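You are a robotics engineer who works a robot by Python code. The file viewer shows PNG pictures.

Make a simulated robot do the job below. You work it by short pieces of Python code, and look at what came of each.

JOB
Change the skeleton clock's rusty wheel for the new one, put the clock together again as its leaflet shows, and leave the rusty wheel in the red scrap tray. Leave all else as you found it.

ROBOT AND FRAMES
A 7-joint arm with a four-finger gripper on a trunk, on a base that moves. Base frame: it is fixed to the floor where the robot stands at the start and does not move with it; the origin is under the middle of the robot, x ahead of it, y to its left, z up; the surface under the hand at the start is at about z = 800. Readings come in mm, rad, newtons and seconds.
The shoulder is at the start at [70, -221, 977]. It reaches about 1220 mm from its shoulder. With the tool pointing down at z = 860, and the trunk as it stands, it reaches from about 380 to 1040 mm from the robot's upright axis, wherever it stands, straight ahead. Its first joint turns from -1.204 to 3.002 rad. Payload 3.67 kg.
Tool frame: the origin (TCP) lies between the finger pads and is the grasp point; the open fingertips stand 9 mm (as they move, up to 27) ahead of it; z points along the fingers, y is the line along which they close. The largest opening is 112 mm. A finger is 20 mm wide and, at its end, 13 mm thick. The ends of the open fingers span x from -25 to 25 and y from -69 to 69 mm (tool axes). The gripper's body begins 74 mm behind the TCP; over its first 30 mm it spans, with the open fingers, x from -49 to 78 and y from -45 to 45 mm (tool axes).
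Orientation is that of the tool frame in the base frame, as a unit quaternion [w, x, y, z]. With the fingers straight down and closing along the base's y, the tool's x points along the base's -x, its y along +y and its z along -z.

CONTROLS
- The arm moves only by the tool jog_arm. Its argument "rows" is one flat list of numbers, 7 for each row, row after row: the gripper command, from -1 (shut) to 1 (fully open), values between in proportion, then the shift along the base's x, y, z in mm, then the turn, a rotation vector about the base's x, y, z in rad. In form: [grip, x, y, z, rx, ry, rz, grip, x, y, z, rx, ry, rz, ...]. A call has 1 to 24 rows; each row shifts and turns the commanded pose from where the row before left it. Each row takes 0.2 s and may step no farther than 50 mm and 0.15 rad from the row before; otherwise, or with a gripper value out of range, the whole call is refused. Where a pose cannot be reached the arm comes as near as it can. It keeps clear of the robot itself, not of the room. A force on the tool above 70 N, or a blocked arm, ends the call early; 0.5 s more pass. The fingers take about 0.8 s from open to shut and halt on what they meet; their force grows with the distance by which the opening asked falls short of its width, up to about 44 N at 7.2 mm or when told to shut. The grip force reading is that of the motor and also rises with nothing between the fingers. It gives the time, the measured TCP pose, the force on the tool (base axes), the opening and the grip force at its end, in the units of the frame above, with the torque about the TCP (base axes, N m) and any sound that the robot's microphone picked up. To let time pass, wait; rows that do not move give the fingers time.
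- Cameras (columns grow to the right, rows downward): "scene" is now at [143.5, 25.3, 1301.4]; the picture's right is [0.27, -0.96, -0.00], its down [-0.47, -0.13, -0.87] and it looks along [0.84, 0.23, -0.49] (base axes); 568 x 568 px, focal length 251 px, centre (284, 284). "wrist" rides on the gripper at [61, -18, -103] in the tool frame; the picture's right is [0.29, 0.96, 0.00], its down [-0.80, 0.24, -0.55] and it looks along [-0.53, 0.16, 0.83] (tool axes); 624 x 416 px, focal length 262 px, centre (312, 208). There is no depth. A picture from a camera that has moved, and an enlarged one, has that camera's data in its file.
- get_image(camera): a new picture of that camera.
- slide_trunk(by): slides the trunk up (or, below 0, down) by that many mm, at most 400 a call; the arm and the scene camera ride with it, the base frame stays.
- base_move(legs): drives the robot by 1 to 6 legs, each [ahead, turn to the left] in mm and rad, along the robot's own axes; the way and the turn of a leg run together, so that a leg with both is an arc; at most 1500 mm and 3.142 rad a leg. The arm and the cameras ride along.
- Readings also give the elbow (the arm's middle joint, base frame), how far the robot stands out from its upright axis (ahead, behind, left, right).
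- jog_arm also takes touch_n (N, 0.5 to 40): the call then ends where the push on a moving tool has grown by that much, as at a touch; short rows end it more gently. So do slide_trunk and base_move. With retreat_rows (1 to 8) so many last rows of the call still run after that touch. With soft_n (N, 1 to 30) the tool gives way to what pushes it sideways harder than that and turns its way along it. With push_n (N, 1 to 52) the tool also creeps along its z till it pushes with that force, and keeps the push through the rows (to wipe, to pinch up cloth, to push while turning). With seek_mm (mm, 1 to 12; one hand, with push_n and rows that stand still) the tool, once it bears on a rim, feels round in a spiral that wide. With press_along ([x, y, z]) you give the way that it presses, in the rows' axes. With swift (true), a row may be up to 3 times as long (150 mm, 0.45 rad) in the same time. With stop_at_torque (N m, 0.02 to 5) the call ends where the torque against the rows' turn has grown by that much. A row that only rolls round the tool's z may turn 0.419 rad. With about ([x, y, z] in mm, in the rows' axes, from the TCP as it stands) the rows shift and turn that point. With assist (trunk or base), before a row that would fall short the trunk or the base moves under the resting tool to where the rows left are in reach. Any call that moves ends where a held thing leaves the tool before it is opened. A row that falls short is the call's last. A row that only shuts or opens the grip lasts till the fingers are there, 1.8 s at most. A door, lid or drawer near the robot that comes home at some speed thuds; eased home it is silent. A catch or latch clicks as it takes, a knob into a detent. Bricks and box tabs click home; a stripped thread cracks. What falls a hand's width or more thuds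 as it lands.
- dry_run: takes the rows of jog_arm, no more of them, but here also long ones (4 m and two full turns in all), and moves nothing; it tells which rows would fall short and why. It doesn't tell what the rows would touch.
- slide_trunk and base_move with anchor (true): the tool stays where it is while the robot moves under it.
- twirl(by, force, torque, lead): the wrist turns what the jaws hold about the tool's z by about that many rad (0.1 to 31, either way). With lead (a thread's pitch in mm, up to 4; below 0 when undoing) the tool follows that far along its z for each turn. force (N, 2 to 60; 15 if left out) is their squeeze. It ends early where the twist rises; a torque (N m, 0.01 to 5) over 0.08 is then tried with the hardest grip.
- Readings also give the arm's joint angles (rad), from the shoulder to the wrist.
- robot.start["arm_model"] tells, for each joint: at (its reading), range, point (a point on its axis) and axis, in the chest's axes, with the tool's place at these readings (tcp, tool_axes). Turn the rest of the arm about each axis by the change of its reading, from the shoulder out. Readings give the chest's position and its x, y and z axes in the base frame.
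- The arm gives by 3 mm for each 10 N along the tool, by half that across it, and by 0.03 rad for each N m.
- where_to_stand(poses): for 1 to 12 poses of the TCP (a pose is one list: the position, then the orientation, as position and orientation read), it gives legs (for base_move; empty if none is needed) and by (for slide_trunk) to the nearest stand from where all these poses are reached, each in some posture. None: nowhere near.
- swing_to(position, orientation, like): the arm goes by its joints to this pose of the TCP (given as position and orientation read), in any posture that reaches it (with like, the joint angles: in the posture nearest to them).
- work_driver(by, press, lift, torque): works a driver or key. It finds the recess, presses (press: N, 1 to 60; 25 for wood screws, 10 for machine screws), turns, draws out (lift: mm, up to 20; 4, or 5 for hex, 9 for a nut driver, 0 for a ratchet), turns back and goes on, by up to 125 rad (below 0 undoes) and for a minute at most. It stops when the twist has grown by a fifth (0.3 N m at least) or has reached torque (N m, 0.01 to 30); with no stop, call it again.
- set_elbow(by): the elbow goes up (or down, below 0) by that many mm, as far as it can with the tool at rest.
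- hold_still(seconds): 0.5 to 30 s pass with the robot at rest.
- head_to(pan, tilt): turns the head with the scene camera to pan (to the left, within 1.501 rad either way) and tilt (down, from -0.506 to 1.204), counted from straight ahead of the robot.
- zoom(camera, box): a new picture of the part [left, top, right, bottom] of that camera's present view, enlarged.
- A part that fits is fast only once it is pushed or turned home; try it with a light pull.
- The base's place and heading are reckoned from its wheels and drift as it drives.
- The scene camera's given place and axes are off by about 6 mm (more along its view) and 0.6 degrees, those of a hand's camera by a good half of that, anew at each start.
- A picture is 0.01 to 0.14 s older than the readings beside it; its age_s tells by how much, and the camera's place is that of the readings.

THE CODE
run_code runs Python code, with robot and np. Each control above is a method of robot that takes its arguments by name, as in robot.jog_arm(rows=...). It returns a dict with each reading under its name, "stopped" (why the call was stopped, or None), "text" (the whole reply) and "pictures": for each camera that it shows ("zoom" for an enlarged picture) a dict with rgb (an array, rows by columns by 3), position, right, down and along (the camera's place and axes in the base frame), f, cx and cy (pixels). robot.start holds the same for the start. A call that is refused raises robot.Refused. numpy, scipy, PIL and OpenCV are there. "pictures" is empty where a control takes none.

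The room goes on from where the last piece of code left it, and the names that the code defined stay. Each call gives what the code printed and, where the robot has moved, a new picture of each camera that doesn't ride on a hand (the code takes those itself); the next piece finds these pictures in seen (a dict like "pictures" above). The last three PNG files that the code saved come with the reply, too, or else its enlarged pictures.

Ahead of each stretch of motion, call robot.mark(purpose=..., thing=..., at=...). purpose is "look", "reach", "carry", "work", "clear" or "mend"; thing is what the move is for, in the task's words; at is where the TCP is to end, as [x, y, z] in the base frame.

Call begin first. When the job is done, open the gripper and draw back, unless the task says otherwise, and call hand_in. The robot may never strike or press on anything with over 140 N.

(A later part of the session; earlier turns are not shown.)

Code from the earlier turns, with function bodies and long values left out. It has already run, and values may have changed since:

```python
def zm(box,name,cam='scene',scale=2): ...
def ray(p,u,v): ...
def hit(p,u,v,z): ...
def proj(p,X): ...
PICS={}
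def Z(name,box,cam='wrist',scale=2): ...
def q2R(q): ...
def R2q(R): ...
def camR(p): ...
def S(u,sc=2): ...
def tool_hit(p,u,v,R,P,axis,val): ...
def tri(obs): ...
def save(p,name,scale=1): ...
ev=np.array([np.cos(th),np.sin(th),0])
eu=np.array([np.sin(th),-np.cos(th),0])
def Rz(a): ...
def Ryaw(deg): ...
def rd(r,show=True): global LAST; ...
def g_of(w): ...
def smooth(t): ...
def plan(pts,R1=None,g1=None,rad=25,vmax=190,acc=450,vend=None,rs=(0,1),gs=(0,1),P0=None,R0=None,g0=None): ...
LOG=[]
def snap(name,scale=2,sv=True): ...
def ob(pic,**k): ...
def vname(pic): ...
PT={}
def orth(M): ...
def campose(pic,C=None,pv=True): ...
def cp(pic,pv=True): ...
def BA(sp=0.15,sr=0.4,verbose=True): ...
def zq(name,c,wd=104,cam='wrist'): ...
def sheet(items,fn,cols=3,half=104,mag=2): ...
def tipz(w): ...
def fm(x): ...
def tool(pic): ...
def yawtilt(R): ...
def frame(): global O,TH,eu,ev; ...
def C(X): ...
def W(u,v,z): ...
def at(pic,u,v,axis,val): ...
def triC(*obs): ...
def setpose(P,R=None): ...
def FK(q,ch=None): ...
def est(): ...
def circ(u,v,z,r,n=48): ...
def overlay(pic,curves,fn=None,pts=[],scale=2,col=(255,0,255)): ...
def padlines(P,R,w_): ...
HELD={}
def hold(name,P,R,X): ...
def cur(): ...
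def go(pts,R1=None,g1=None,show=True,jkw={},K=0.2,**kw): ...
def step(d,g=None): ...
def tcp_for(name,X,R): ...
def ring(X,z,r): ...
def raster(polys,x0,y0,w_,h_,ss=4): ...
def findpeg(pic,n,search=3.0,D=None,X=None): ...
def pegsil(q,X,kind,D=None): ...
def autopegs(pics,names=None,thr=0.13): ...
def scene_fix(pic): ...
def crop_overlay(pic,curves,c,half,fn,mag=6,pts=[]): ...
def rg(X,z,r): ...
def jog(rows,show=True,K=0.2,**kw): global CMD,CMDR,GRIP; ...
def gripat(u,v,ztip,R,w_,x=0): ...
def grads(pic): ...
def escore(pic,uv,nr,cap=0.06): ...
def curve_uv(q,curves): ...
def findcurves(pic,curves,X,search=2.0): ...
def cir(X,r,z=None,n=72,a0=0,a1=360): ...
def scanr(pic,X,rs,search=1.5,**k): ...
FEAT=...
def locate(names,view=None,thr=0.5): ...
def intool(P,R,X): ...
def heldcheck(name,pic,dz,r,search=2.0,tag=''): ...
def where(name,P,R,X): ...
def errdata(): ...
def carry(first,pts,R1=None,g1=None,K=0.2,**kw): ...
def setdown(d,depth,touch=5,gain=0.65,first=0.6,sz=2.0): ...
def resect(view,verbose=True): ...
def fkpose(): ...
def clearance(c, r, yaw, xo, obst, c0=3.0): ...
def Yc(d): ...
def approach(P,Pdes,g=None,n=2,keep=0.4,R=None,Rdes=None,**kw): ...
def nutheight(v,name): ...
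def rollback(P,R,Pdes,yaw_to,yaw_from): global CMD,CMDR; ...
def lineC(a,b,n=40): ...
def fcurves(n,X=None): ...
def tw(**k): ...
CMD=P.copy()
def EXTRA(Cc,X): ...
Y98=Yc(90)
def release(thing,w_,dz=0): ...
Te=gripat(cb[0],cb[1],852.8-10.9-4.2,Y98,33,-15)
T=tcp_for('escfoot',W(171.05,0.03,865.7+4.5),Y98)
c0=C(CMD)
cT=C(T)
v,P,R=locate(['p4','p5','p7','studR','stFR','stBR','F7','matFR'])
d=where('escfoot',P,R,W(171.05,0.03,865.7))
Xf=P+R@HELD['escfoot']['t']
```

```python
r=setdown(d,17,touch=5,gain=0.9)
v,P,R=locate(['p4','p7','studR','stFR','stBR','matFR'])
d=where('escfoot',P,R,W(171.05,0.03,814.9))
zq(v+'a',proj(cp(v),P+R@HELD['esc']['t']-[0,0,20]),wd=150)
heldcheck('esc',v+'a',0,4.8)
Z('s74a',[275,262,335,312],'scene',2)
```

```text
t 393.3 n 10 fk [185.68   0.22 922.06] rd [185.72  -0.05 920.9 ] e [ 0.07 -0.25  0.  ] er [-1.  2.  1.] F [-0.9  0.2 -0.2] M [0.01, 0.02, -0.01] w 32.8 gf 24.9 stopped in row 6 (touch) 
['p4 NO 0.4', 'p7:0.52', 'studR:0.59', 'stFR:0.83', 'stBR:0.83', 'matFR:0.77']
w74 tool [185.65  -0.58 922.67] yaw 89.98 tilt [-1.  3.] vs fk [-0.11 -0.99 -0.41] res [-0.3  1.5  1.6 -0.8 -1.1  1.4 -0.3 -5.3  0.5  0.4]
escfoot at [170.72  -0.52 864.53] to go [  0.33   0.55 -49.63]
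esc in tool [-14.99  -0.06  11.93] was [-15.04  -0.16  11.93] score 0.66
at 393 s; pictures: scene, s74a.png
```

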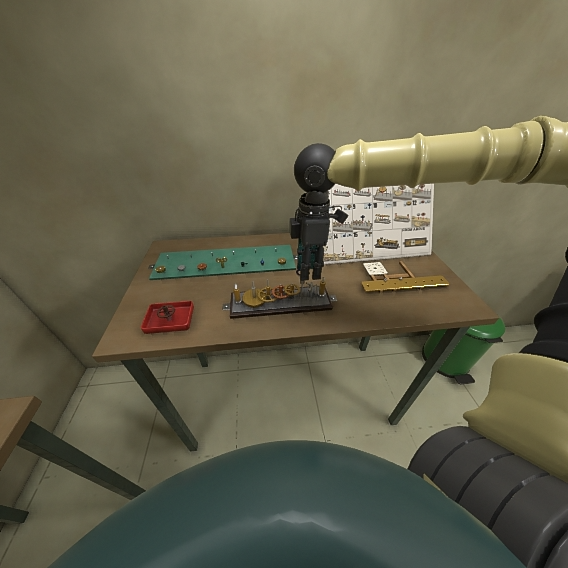

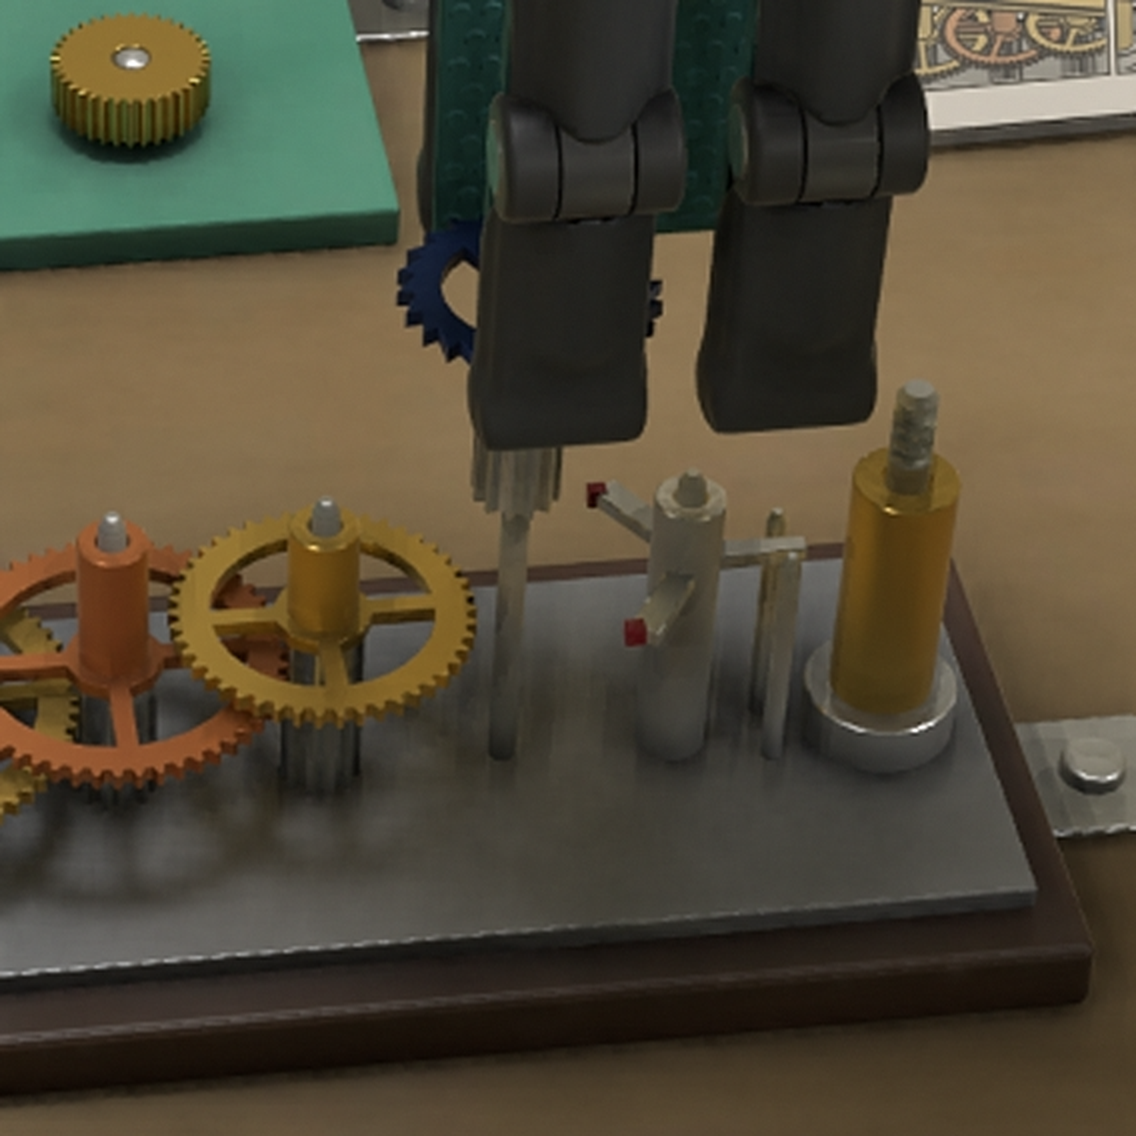

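```python
print(r['text'][:900])
for ch,kw,rr in LOG[-14:]:
    rows=np.array(ch); s=rows[:,1:4].sum(0)
    F=np.array(rr['wrist_force'])
    print(rr['time_s'],len(ch),np.array([s@eu,s@ev,s[2]]).round(2),kw,C(rr['position']),np.array([F@eu,F@ev,F[2]]).round(1),(rr['stopped'] or '')[:160])
Xf=P+R@HELD['escfoot']['t']
overlay(v+'a',[cir(P+R@HELD['esc']['t'],4.8),cir(Xf,2.55),cir(Xf,6.6),[W(171.05,0.03,865.7),W(171.05,0.03,815)]],'a.png')
```

```text
time_s: 393.3
position: [680.4, -14.8, 920.9]
orientation: [0.0, 0.758, -0.652, -0.001]
wrist_force: [0.1, 0.9, -0.2]
moment: [0.01, 0.02, -0.01]
grip_width: 32.8
grip_force: 24.9
joint angles: [2.477, 1.035, 0.881, 2.21, -1.154, -1.436, -0.318]
elbow: [566.5, -481.7, 1195.8]
joints allow a turn about the tool's z of: [4.712, -2.793]
trunk travel left (down, up): [-429.0, 411.0]
robot x, y, heading: [62.8, 13.8, 0.414]
stands out: [615.0, 280.0, 300.0, 748.0]
chest position: [61.4, 12.1, 981.4]
chest axes: [[0.9161, 0.401, -0.0003], [-0.401, 0.9161, 0.0006], [0.0005, -0.0005, 1.0]]
head pan, tilt: [-0.379, 0.721]
stopped in row 6: the force on the tool changed by as much as was asked; the commanded pose now lies on the row's line, as far along as the tool got
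364.7 7 [  0.5   0.5 -13. ] {'touch_n': 3} [-159.2   -31.67  855.2 ] [-0.6 -0.3  0.7] stopped in row 6: the force on the tool changed by as much as was asked; the commanded pose now lies on the row's line, as far along as the tool got
365.3 1 [0. 0. 0.] {} [-159.97  -31.45  856.1 ] [0.7 0.2 0.4] 
369.2 17 [-63.92 270.67   4.21] {} [-222.17  241.84  858.2 ] [-0.4 -0.2 -0.6] 
370.9 3 [-0.35 -0.67  0.36] {} [-223.12  240.87  859.  ] [-0.9 -0.2  0. ] 
376.2 24 [ 381.7  -239.59   68.63] {} [158.03  -0.61 926.7 ] [-0.6  0.4  0.3] 
376.6 1 [ 0.    0.   -3.66] {} [157.78   0.44 923.4 ] [-0.8 -0.3 -0.3] 
379.6 16 [  0.6   -0.05 -60.  ] {'touch_n': 6} [159.49   0.39 882.8 ] [0.1 3.1 0.8] stopped in row 12: the force on the tool changed by as much as was asked; the commanded pose now lies on the row's line, as far along as the tool got
381.3 7 [ -0.    0.5 -18.5] {'touch_n': 8} [158.99  -0.25 866.6 ] [ 0.  -1.2  2.5] 
382.1 1 [0.  0.  1.5] {} [158.76  -0.41 866.8 ] [-0.4  0.1  0.5] 
385.7 16 [-91.49 239.52  -0.68] {} [ 66.07 239.06 865.  ] [ 0.8 -0.1  0. ] 
386.4 1 [ 1.7  0.5 -1.2] {} [ 67.39 238.45 863.2 ] [-1.  -0.4 -0.1] 
387.6 2 [-0.   0.4  0. ] {} [ 68.47 239.61 864.2 ] [-0.1  1.2  0.5] 
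391.6 19 [ 116.76 -241.28   64.29] {} [187.62  -0.84 928.9 ] [ 0.8 -0.3 -0.2] 
393.3 10 [ -0.62   0.63 -17.  ] {'touch_n': 5} [185.72  -0.05 920.9 ] [-0.9  0.2 -0.2] stopped in row 6: the force on the tool changed by as much as was asked; the commanded pose now lies on the row's line, as far along as the tool got
at 393 s; pictures: a.png
```

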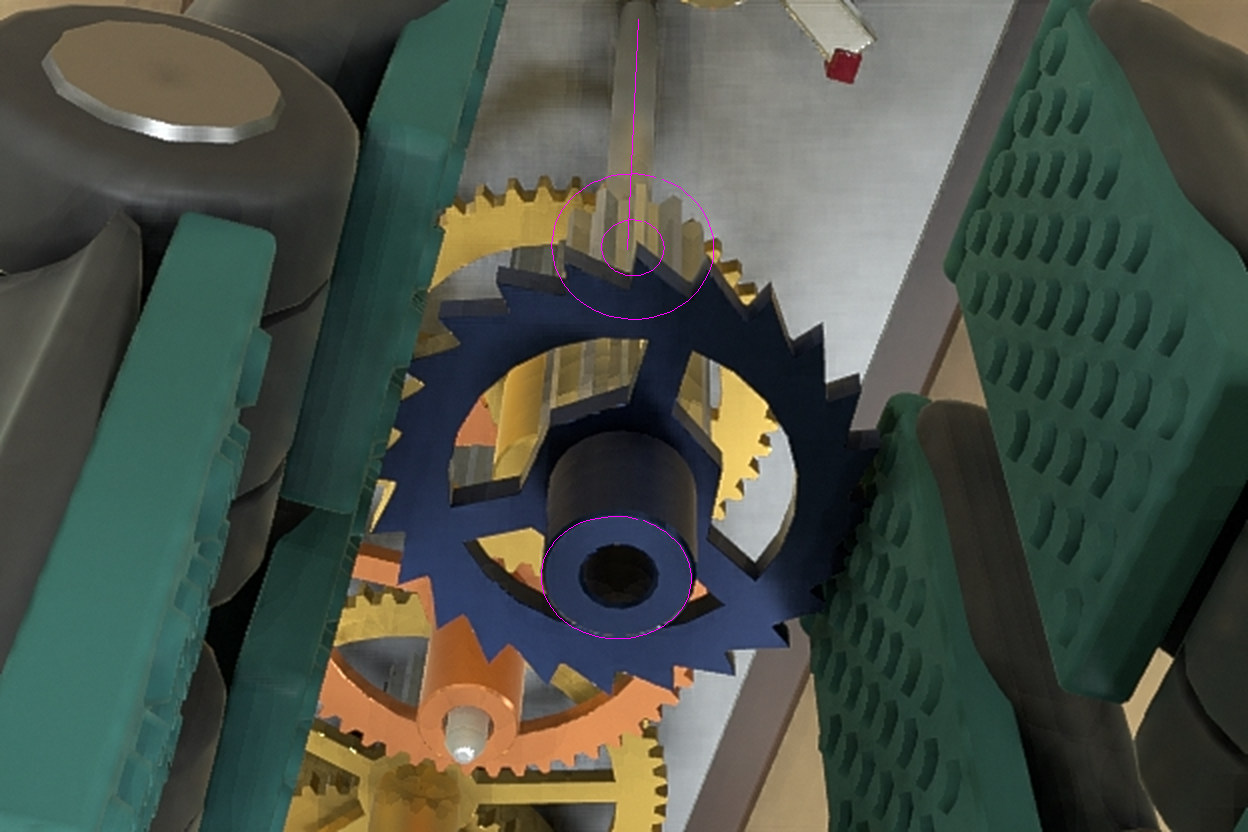

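```python
rows=[step((0.15,0.25,-1.5)),step((0,0,-2)),step((0,0,-3))]+[step((0,0,-4.5))]*8+[step((0,0,-3)),step((0,0,-2.2)),step((0,0,-1.5)),step((0,0,-1.0))]
r=jog(rows,K=0,touch_n=7)
v,P,R=locate(['p4','p7','studR','stFR','stBR','matFR'])
d=where('escfoot',P,R,W(171.05,0.03,814.9))
zq(v+'a',proj(cp(v),P+R@HELD['esc']['t']-[0,0,20]),wd=150)
heldcheck('esc',v+'a',0,4.8)
save(PICS[v+'a'],'a.png',2)
Z('s75a',[275,262,335,312],'scene',2)
```

```text
t 396.7 n 15 fk [185.17   0.32 874.3 ] rd [185.45  -0.51 873.9 ] e [-0.59 -0.4   2.45] er [-1.  1.  0.] F [2.3 1.3 0.4] M [-0.03, -0.05, -0.07] w 32.8 gf 26.1  
['p4:0.54', 'p7:0.65', 'studR:0.56', 'stFR:0.84', 'stBR:0.81', 'matFR:0.73']
w75 tool [185.67  -0.05 874.  ] yaw 89.97 tilt [0. 3.] vs fk [ 0.65 -1.13 -0.57] res [-0.5  2.3  1.4 -0.7  0.9  0.1 -2.5  1.3 -1.  -5.6  1.3 -0.1]
escfoot at [170.66  -0.01 815.88] to go [ 0.39  0.04 -0.98]
esc in tool [-14.58  -0.04  11.93] was [-15.04  -0.16  11.93] score 0.55
at 397 s; pictures: scene, a.png, s75a.png
```

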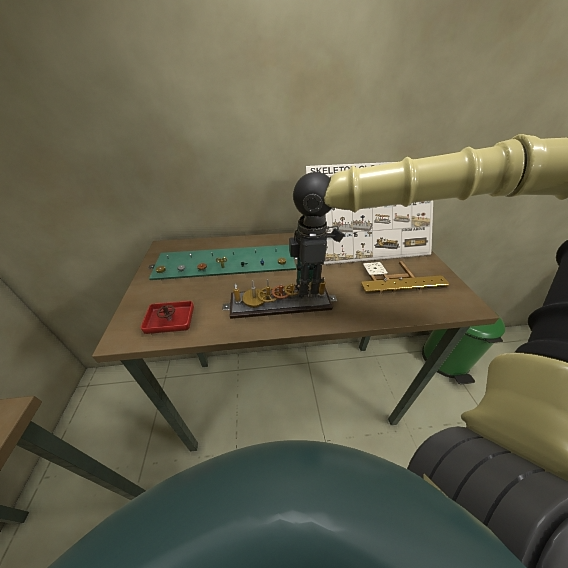

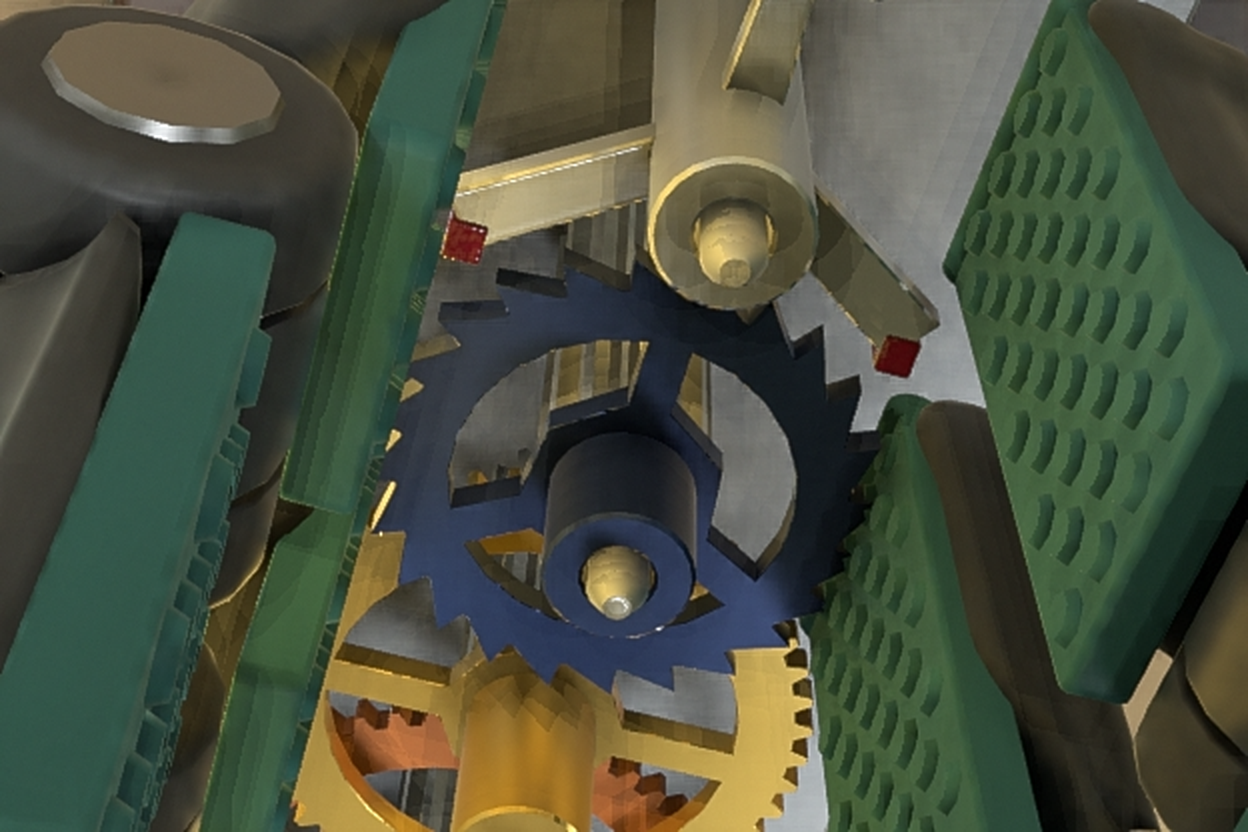

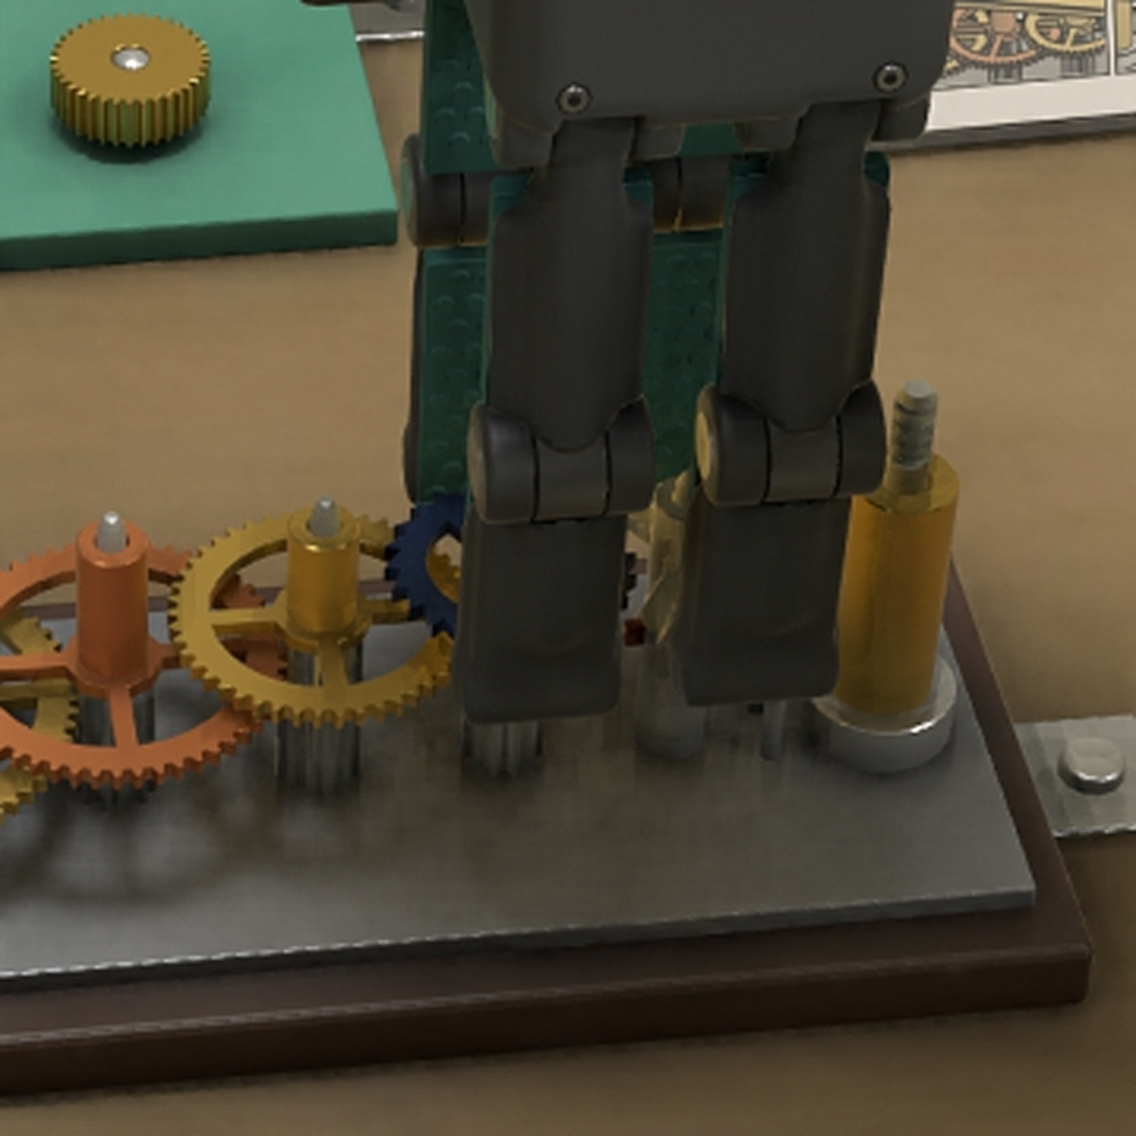

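```python
r=jog([step((0.3,0,-0.8)),step((0,0,-0.8)),step((0,0,-0.6))],K=0,touch_n=3.5)
Pf,Rf=fkpose()
r=release('blue escape wheel',42,dz=0.8)
v,P,R=locate(['p4','p6','p7','studR','stFR','stBR','matFR'])
zq(v+'a',proj(cp(v),W(171,0,858)),wd=150)
X6=W(171.05,0.03,861.2); print(scanr(v+'a',X6,[4.7,4.8,4.9]))
overlay(v+'a',[cir(X6,4.85),cir(W(195.55,0,861.2),4.85)]+padlines(P,R,42),'a.png')
```

```text
t 397.8 n 3 fk [185.82   0.28 873.14] rd [186.16  -0.52 872.5 ] e [-0.24 -0.44  0.  ] er [ 0.  3. -1.] F [-0.5 -0.5  0.8] M [0.09, -0.01, 0.04] w 32.8 gf 26.1 stopped in row 3 (touch) 
t 398.4 n 1 fk [185.13  -0.39 873.73] rd [185.31  -1.4  873.6 ] e [-0.93 -1.11 -0.21] er [-1.  4.  0.] F [0.3 0.2 0.1] M [0.0, 0.0, 0.01] w 41.9 gf 0.0  
['p4:0.53', 'p6:0.52', 'p7:0.6', 'studR:0.55', 'stFR:0.83', 'stBR:0.81', 'matFR:0.73']
w76 tool [185.33  -0.5  873.92] yaw 90.02 tilt [2. 6.] vs fk [ 0.26 -1.05  0.2 ] res [-0.4  1.4  1.5  1.9  0.4 -1.7  0.6 -0.4 -3.6  1.6 -1.2 -5.6  1.2 -0. ]
(4.8, 0.56, array([-0.27,  0.21]))
at 398 s; pictures: scene, a.png
```

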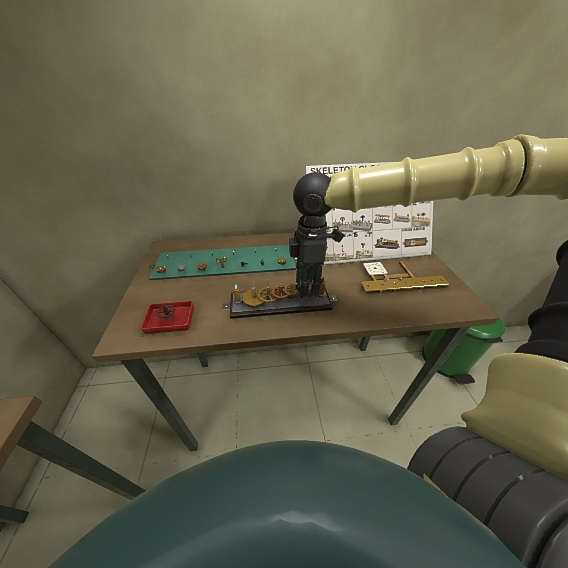

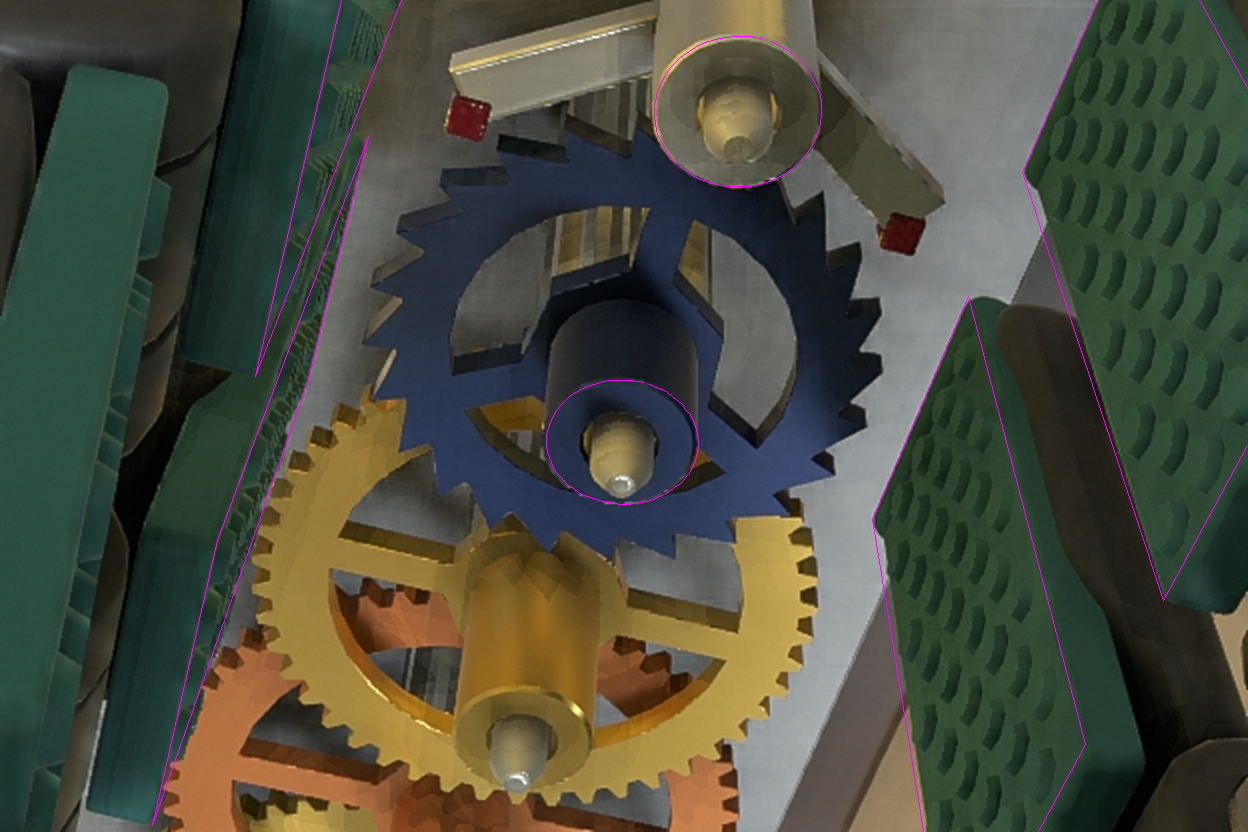

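```python
off=W(482.5,25.9,813.1)-W(113,0,865.08)
for n in ['h3','h4','h5','h6','h7']:
    PT[n+'R']=PT[n]+off; FEAT[n+'R']=FEAT[n]
Tp=W(481.57,25.74,833.28)
c0=C(CMD)
robot.mark(purpose='reach',thing='top plate',at=list(map(float,Tp)))
rows=[step((0,0,4)),step((0,0,10))]+plan([W(c0[0],c0[1],925),W(481.57,25.74,905),Tp+[0,0,11]],Y98,g_of(50),rad=[25,35],P0=CMD+[0,0,14],gs=(0.25,0.7),vend=250)
print(len(rows)); print(robot.dry_run(rows=[float(x) for r_ in rows for x in r_])['text'][:400])
r=jog(rows)
v,P,R=locate(['h3R','h4R','h5R','h6R','h7R'])
print(intool(P,R,W(482.5,25.9,813.1)))
overlay(v,[cir(PT[n+'R'],3.1) for n in ['h4','h5','h6','h7']]+padlines(P,R,50),'a.png')
```

```text
18
every row is in reach
t 402.6 n 18 fk [481.97  25.58 843.97] rd [482.56  25.3  843.3 ] e [ 0.4  -0.16 -0.31] er [-2. -1. -1.] F [0.1 0.2 0.3] M [-0.03, -0.01, -0.01] w 50.1 gf 0.1  
['h3R:0.83', 'h4R NO 0.42', 'h5R NO 0.46', 'h6R NO 0.42']
w77 tool [481.96  25.14 843.72] yaw 89.93 tilt [-2. -0.] vs fk [ 0.46 -0.65 -0.78] res [ 0.  -0.1]
[ 0.48 -0.76 30.62]
at 403 s; pictures: scene, a.png
```

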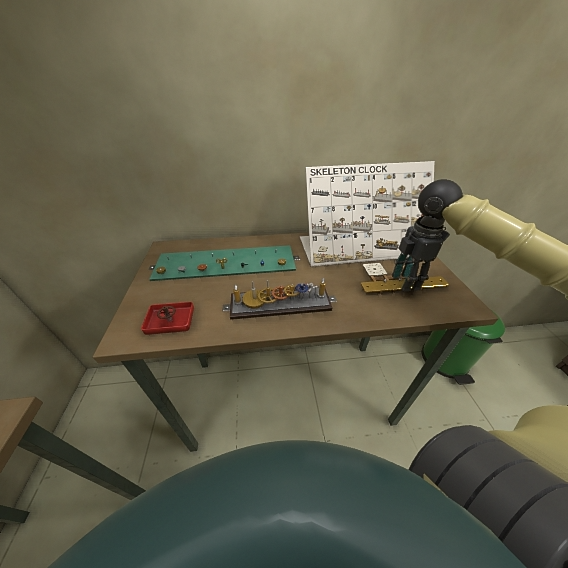

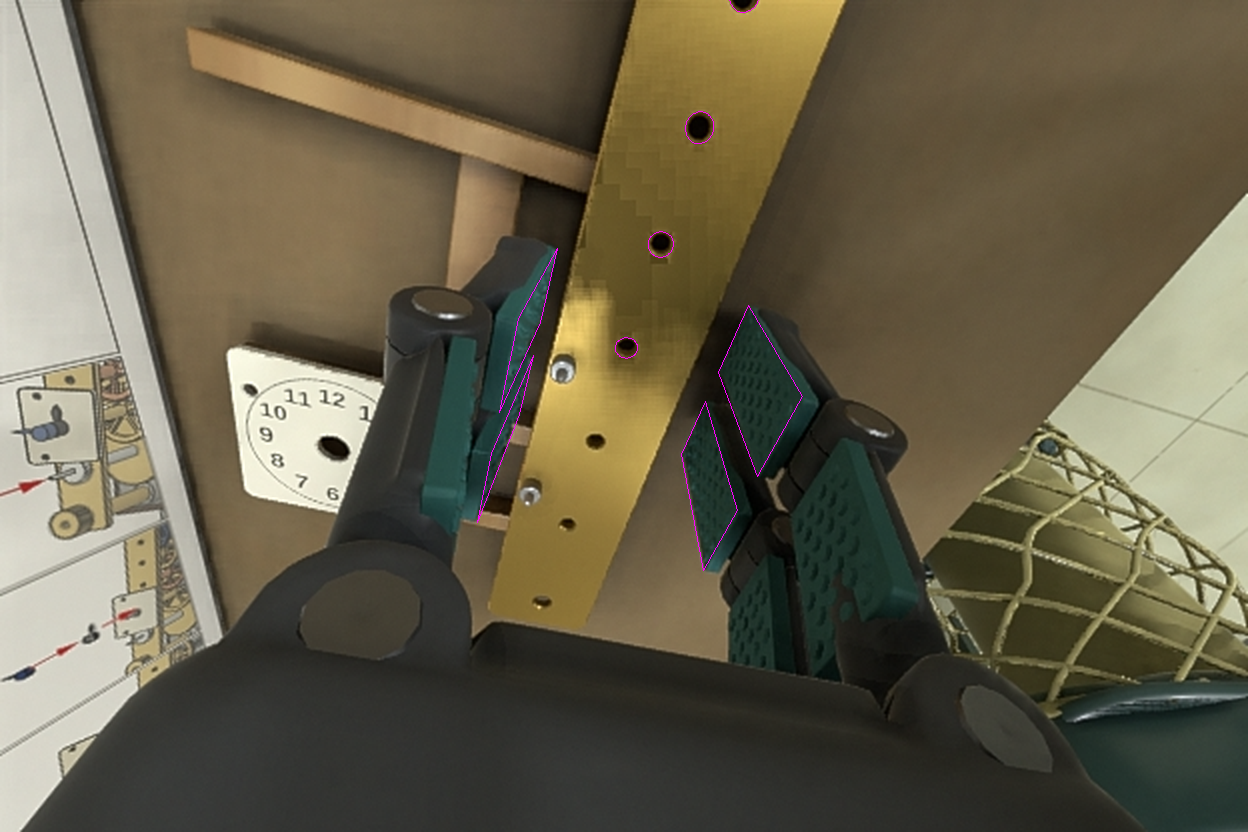

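```python
v,P,R=locate(['h3R','h4R','h5R','h6R'],view=v,thr=0.35)
Tp=W(482.5,25.9,813.1)-Y98@np.array([0.93,0,20.19])
r=approach(P,Tp,g_of(48),n=3,keep=0.4)
v,P,R=locate(['h3R','h4R','h5R','h6R'],thr=0.35)
print(intool(P,R,W(482.5,25.9,813.1)))
```

```text
['h3R:0.82', 'h4R:0.42', 'h5R:0.48', 'h6R:0.42']
w77 tool [481.99  25.15 843.78] yaw 89.93 tilt [-2. -0.] vs fk [ 0.49 -0.64 -0.71] res [-0.1 -0.2  0.2  0.2 -0.2 -0.   0.  -0.1]
t 403.7 n 3 fk [479.75  26.48 833.  ] rd [479.86  25.51 831.6 ] e [-1.68  0.36 -0.46] er [-0. -1. -0.] F [ 0.3  0.6 -0.1] M [0.03, -0.02, 0.03] w 48.0 gf 0.0  
['h3R:0.82', 'h4R:0.44', 'h5R:0.55', 'h6R:0.42']
w78 tool [480.45  26.53 833.22] yaw 89.95 tilt [-1.  0.] vs fk [ 0.68 -0.84 -1.05] res [-0.1 -0.  -0.   0.1 -0.1 -0.1  0.2 -0. ]
[ 2.04  0.62 20.12]
at 404 s; pictures: scene, 724_zoom.png, 725_zoom.png, 726_zoom.png
```

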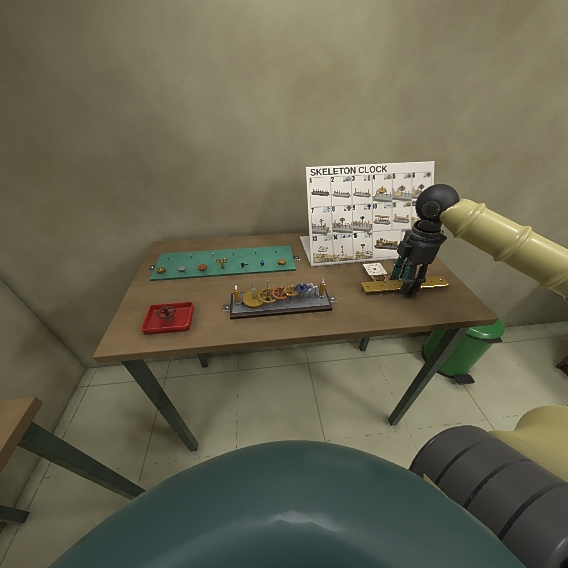

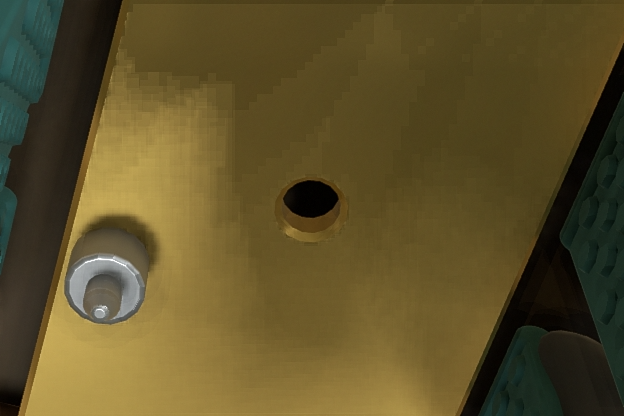

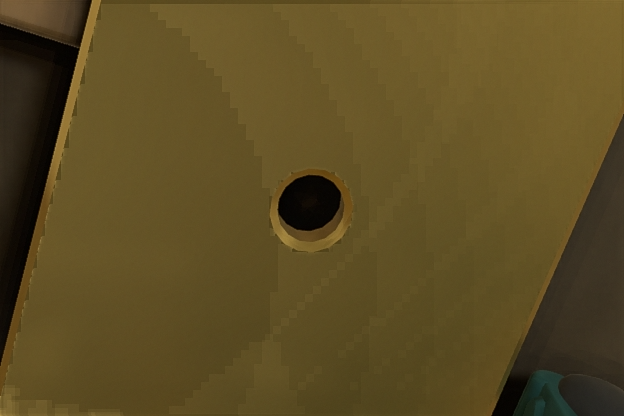

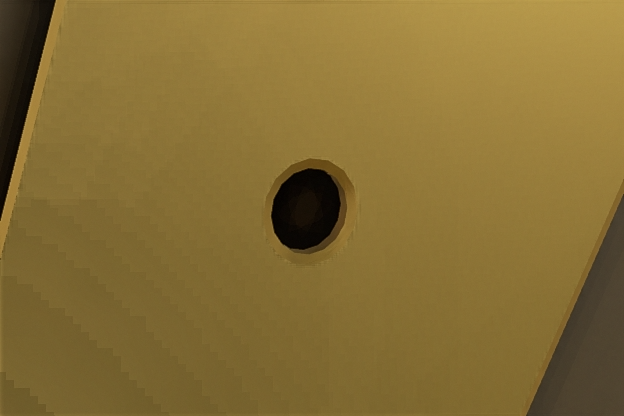

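```python
r=jog([step((0,-0.3,0),g_of(42)),step((0,0,0),g_of(31))],K=0)
v,P,R=locate(['h3R','h4R','h5R','h6R'],thr=0.35)
print(intool(P,R,W(482.5,25.9,813.1)))
def plate_in_tool(view,t0,names=('h3','h4','h5','h6','h7'),rf=3.1):
    """holes of the held plate in the tool frame (on the plane z=t0[2])"""
    P,R=tool(view); out={}
    for n in names:
        du=C(PT[n])[0]-113; X=P+R@(t0+[du,0,0]); q=cp(view); uv=proj(q,X)
        if not(6<uv[0]<618 and 6<uv[1]<410): continue
        zq(view+n+'p',uv,wd=104); a=findcurves(view+n+'p',[cir(X,rf)],X,1.5)
        o,d=ray(cp(view+n+'p'),*a[0]); o=R.T@(o-P); d=R.T@d; Y=o+d*(t0[2]-o[2])/d[2]; out[n]=Y-[du,0,0]
        print(n,(Y-[du,0,0]).round(2),round(a[1],2))
    return out
t0=intool(P,R,W(482.5,25.9,813.1)); pl0=plate_in_tool(v,t0)
Z(v+'a',[200,20,480,320])
```

```text
t 404.7 n 2 fk [480.32  25.87 833.19] rd [480.28  24.94 832.  ] e [-1.11  0.04 -0.28] er [ 0.  0. -1.] F [ 0.5 -0.9  1.5] M [-0.11, 0.14, 0.04] w 39.9 gf 38.2  
['h3R:0.82', 'h4R:0.41', 'h5R:0.51', 'h6R:0.42']
w79 tool [480.91  25.91 833.6 ] yaw 89.91 tilt [-0.  1.] vs fk [ 0.42 -0.81 -0.64] res [ 0.   0.3  0.1  0.1 -0.  -0.  -0.1 -0.4]
[ 1.58 -0.02 20.5 ]
h3 [ 1.6  -0.01 20.5 ] 0.81
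h4 [ 1.5  -0.02 20.5 ] 0.39
h5 [ 1.55 -0.12 20.5 ] 0.46
h6 [ 1.55 -0.17 20.5 ] 0.39
at 405 s; pictures: scene, w79a.png
```

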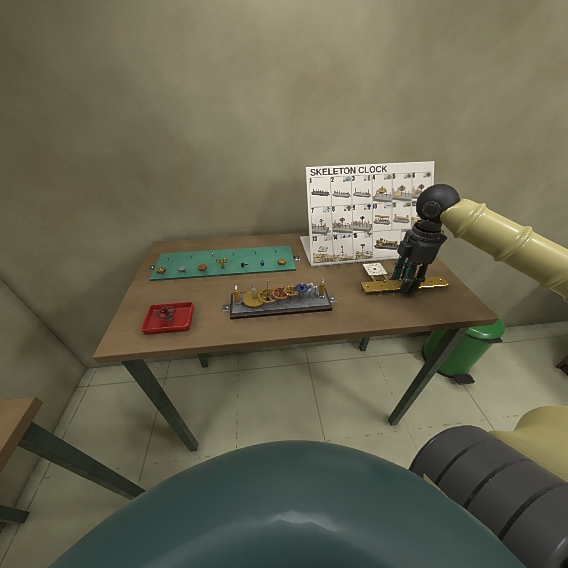

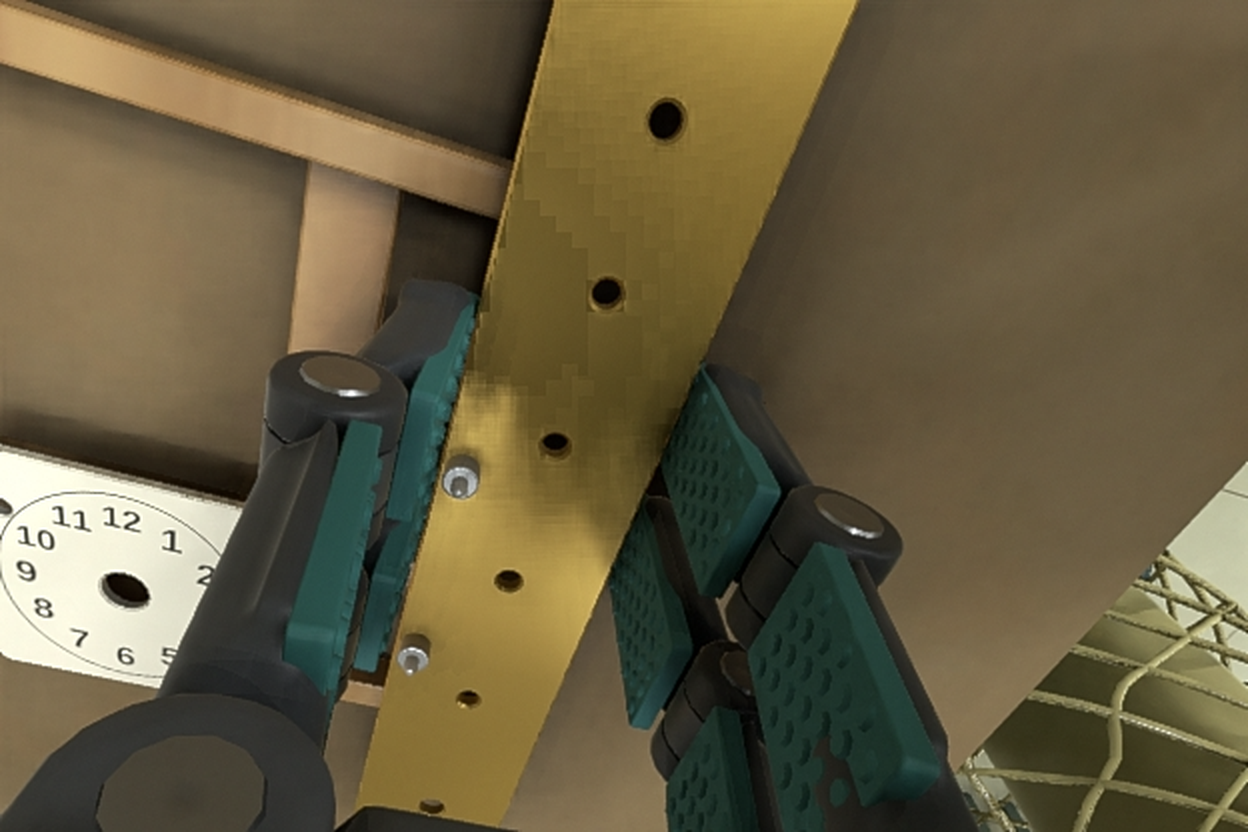

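```python
HELD['plate']=dict(t=np.array([1.56,-0.04,20.5]),P=P.copy(),R=R.copy()); Rpl=Yc(89.92)
T=tcp_for('plate',W(113,0,892.3),Rpl); cT=C(T); c0=C(CMD); print(cT)
robot.mark(purpose='carry',thing='top plate',at=list(map(float,tcp_for('plate',W(113,0,865.08),Rpl))))
r=carry([2,5,9],[W(c0[0],c0[1],932),W(cT[0],cT[1],934),T],Rpl,rad=[30,14],vend=150,vmax=170)
v,P,R=locate(['stFR','stBR','matFR','F7','B6','blueP'])
d=where('plate',P,R,W(113,0,865.08))
pl1=plate_in_tool(v,HELD['plate']['t'])
overlay(v,[cir(PT['stFR'],8),cir(PT['stBR'],8)]+[cir(PT[n],2) for n in ['cpin','kpin','p4','p5','p6','p7','studR','studL']],'a.png')
Z('s80a',[225,262,285,312],'scene',2);Z('s80b',[275,258,335,308],'scene',2)
```

```text
[111.44  -0.04 912.8 ]
t 409.5 n 22 fk [110.47  -1.68 913.31] rd [110.92  -1.77 913.6 ] e [-0.97 -1.64  0.51] er [1. 2. 1.] F [-0.3  0.9 -2.8] M [-0.02, -0.04, 0.02] w 39.9 gf 38.2  
['F7 NO None', 'blueP:0.66']
w80 tool [111.03  -1.4  913.3 ] yaw 89.92 tilt [0. 3.] vs fk [0.89 0.26 0.42] res [ 0.  -0.2]
plate at [112.58  -1.43 892.8 ] to go [  0.42   1.43 -27.72]
h3 [ 1.52  0.03 20.5 ] 0.53
h4 [ 1.49 -0.01 20.5 ] 0.51
h5 [ 1.59 -0.08 20.5 ] 0.59
h6 [ 1.54 -0.12 20.5 ] 0.44
at 410 s; pictures: scene, a.png, s80a.png, s80b.png
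```

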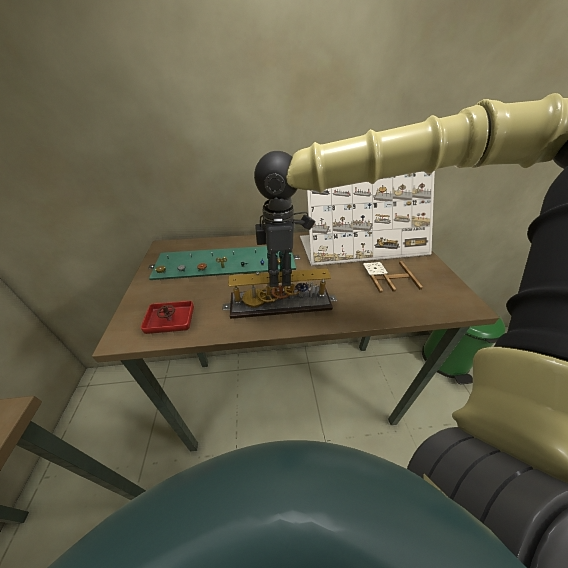

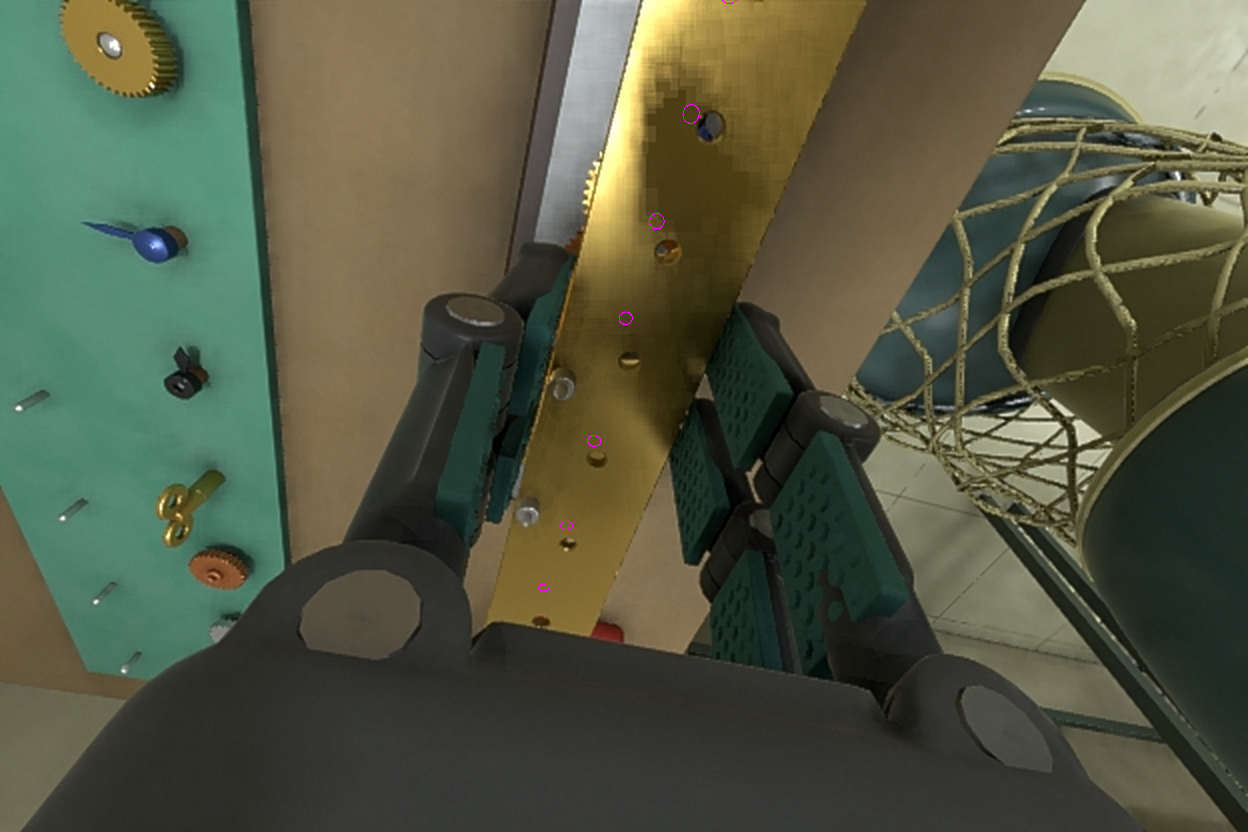

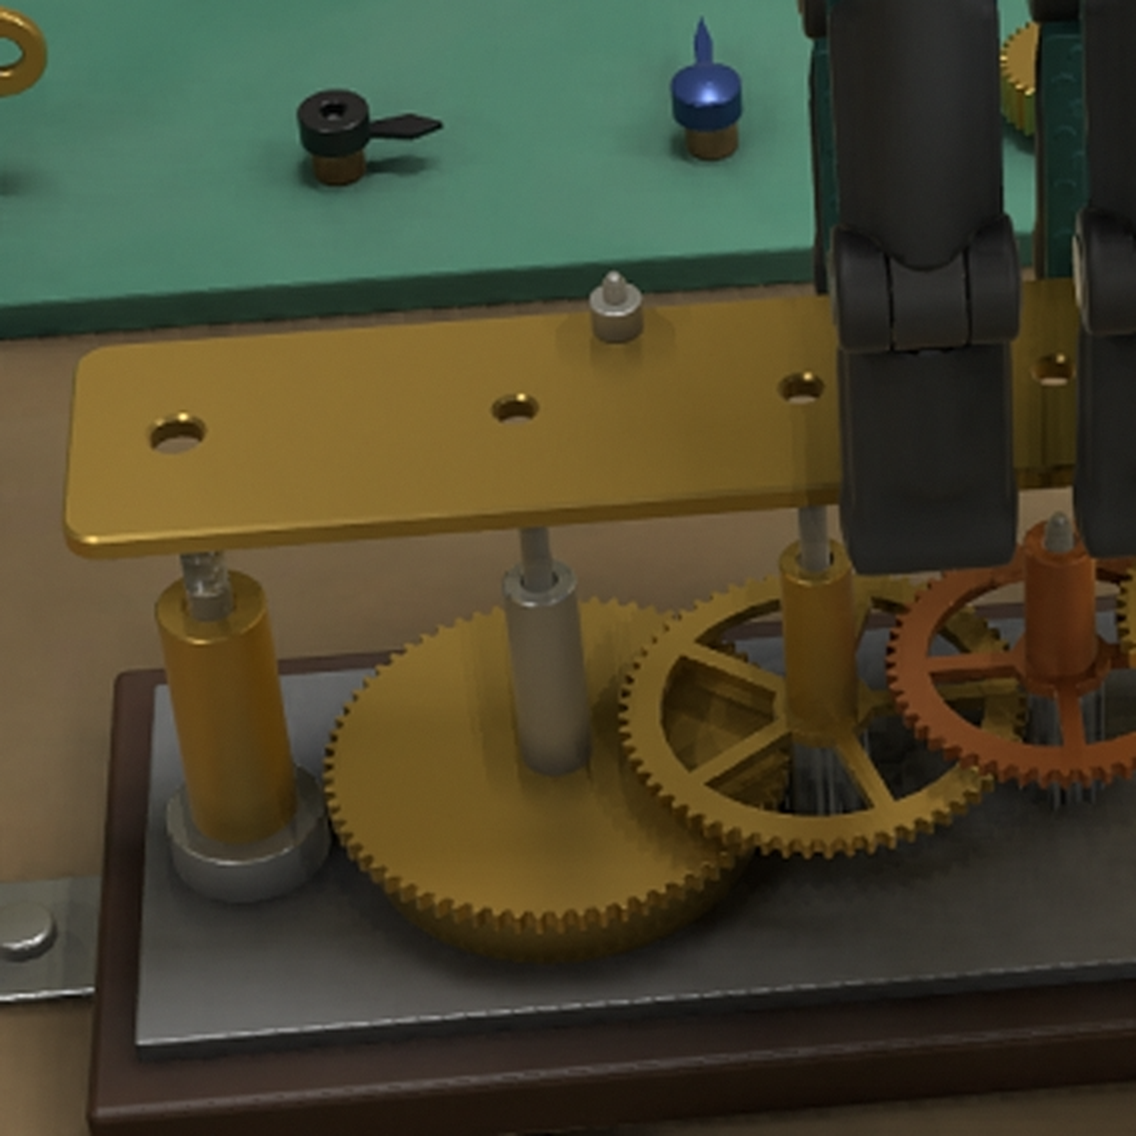

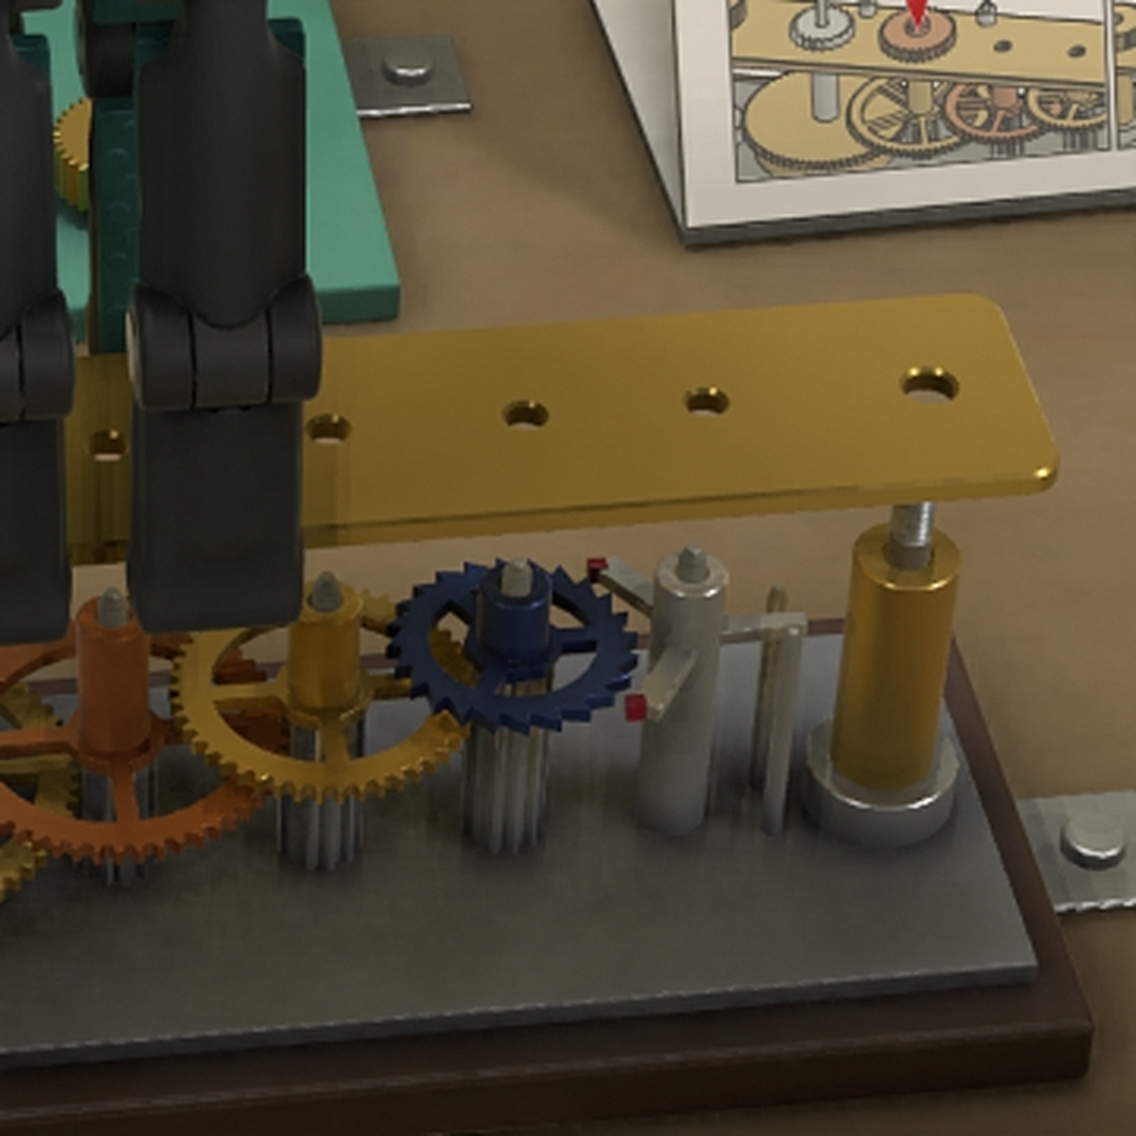

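```python
v,P,R=locate(['B2','B3','B4','B5','hourP','blueP'],view=v)
for uu in (0,44,81.5,113,226):
    X=P+R@(np.array([1.55+uu-113,-0.02-0.0016*(uu-113),20.5])); print(uu,C(X))
print(C(CMD))
```

```text
['B2:0.06', 'B3:0.1', 'B4:0.1', 'hourP:0.57', 'blueP:0.66']
w80 tool [111.28  -1.68 913.67] yaw 89.98 tilt [-0.  3.] vs fk [ 1.14 -0.01  0.79] res [-0.7 -0.9 -0.8 -0.7 -0.1 -0.4  0.5  0.4  1.7  1.9]
0 [ -0.18  -1.86 893.21]
44 [ 43.82  -1.81 893.19]
81.5 [ 81.32  -1.76 893.18]
113 [112.82  -1.72 893.16]
226 [225.82  -1.59 893.12]
[111.44  -0.04 912.8 ]
at 410 s; pictures: 753_zoom.png, 754_zoom.png, 755_zoom.png
```

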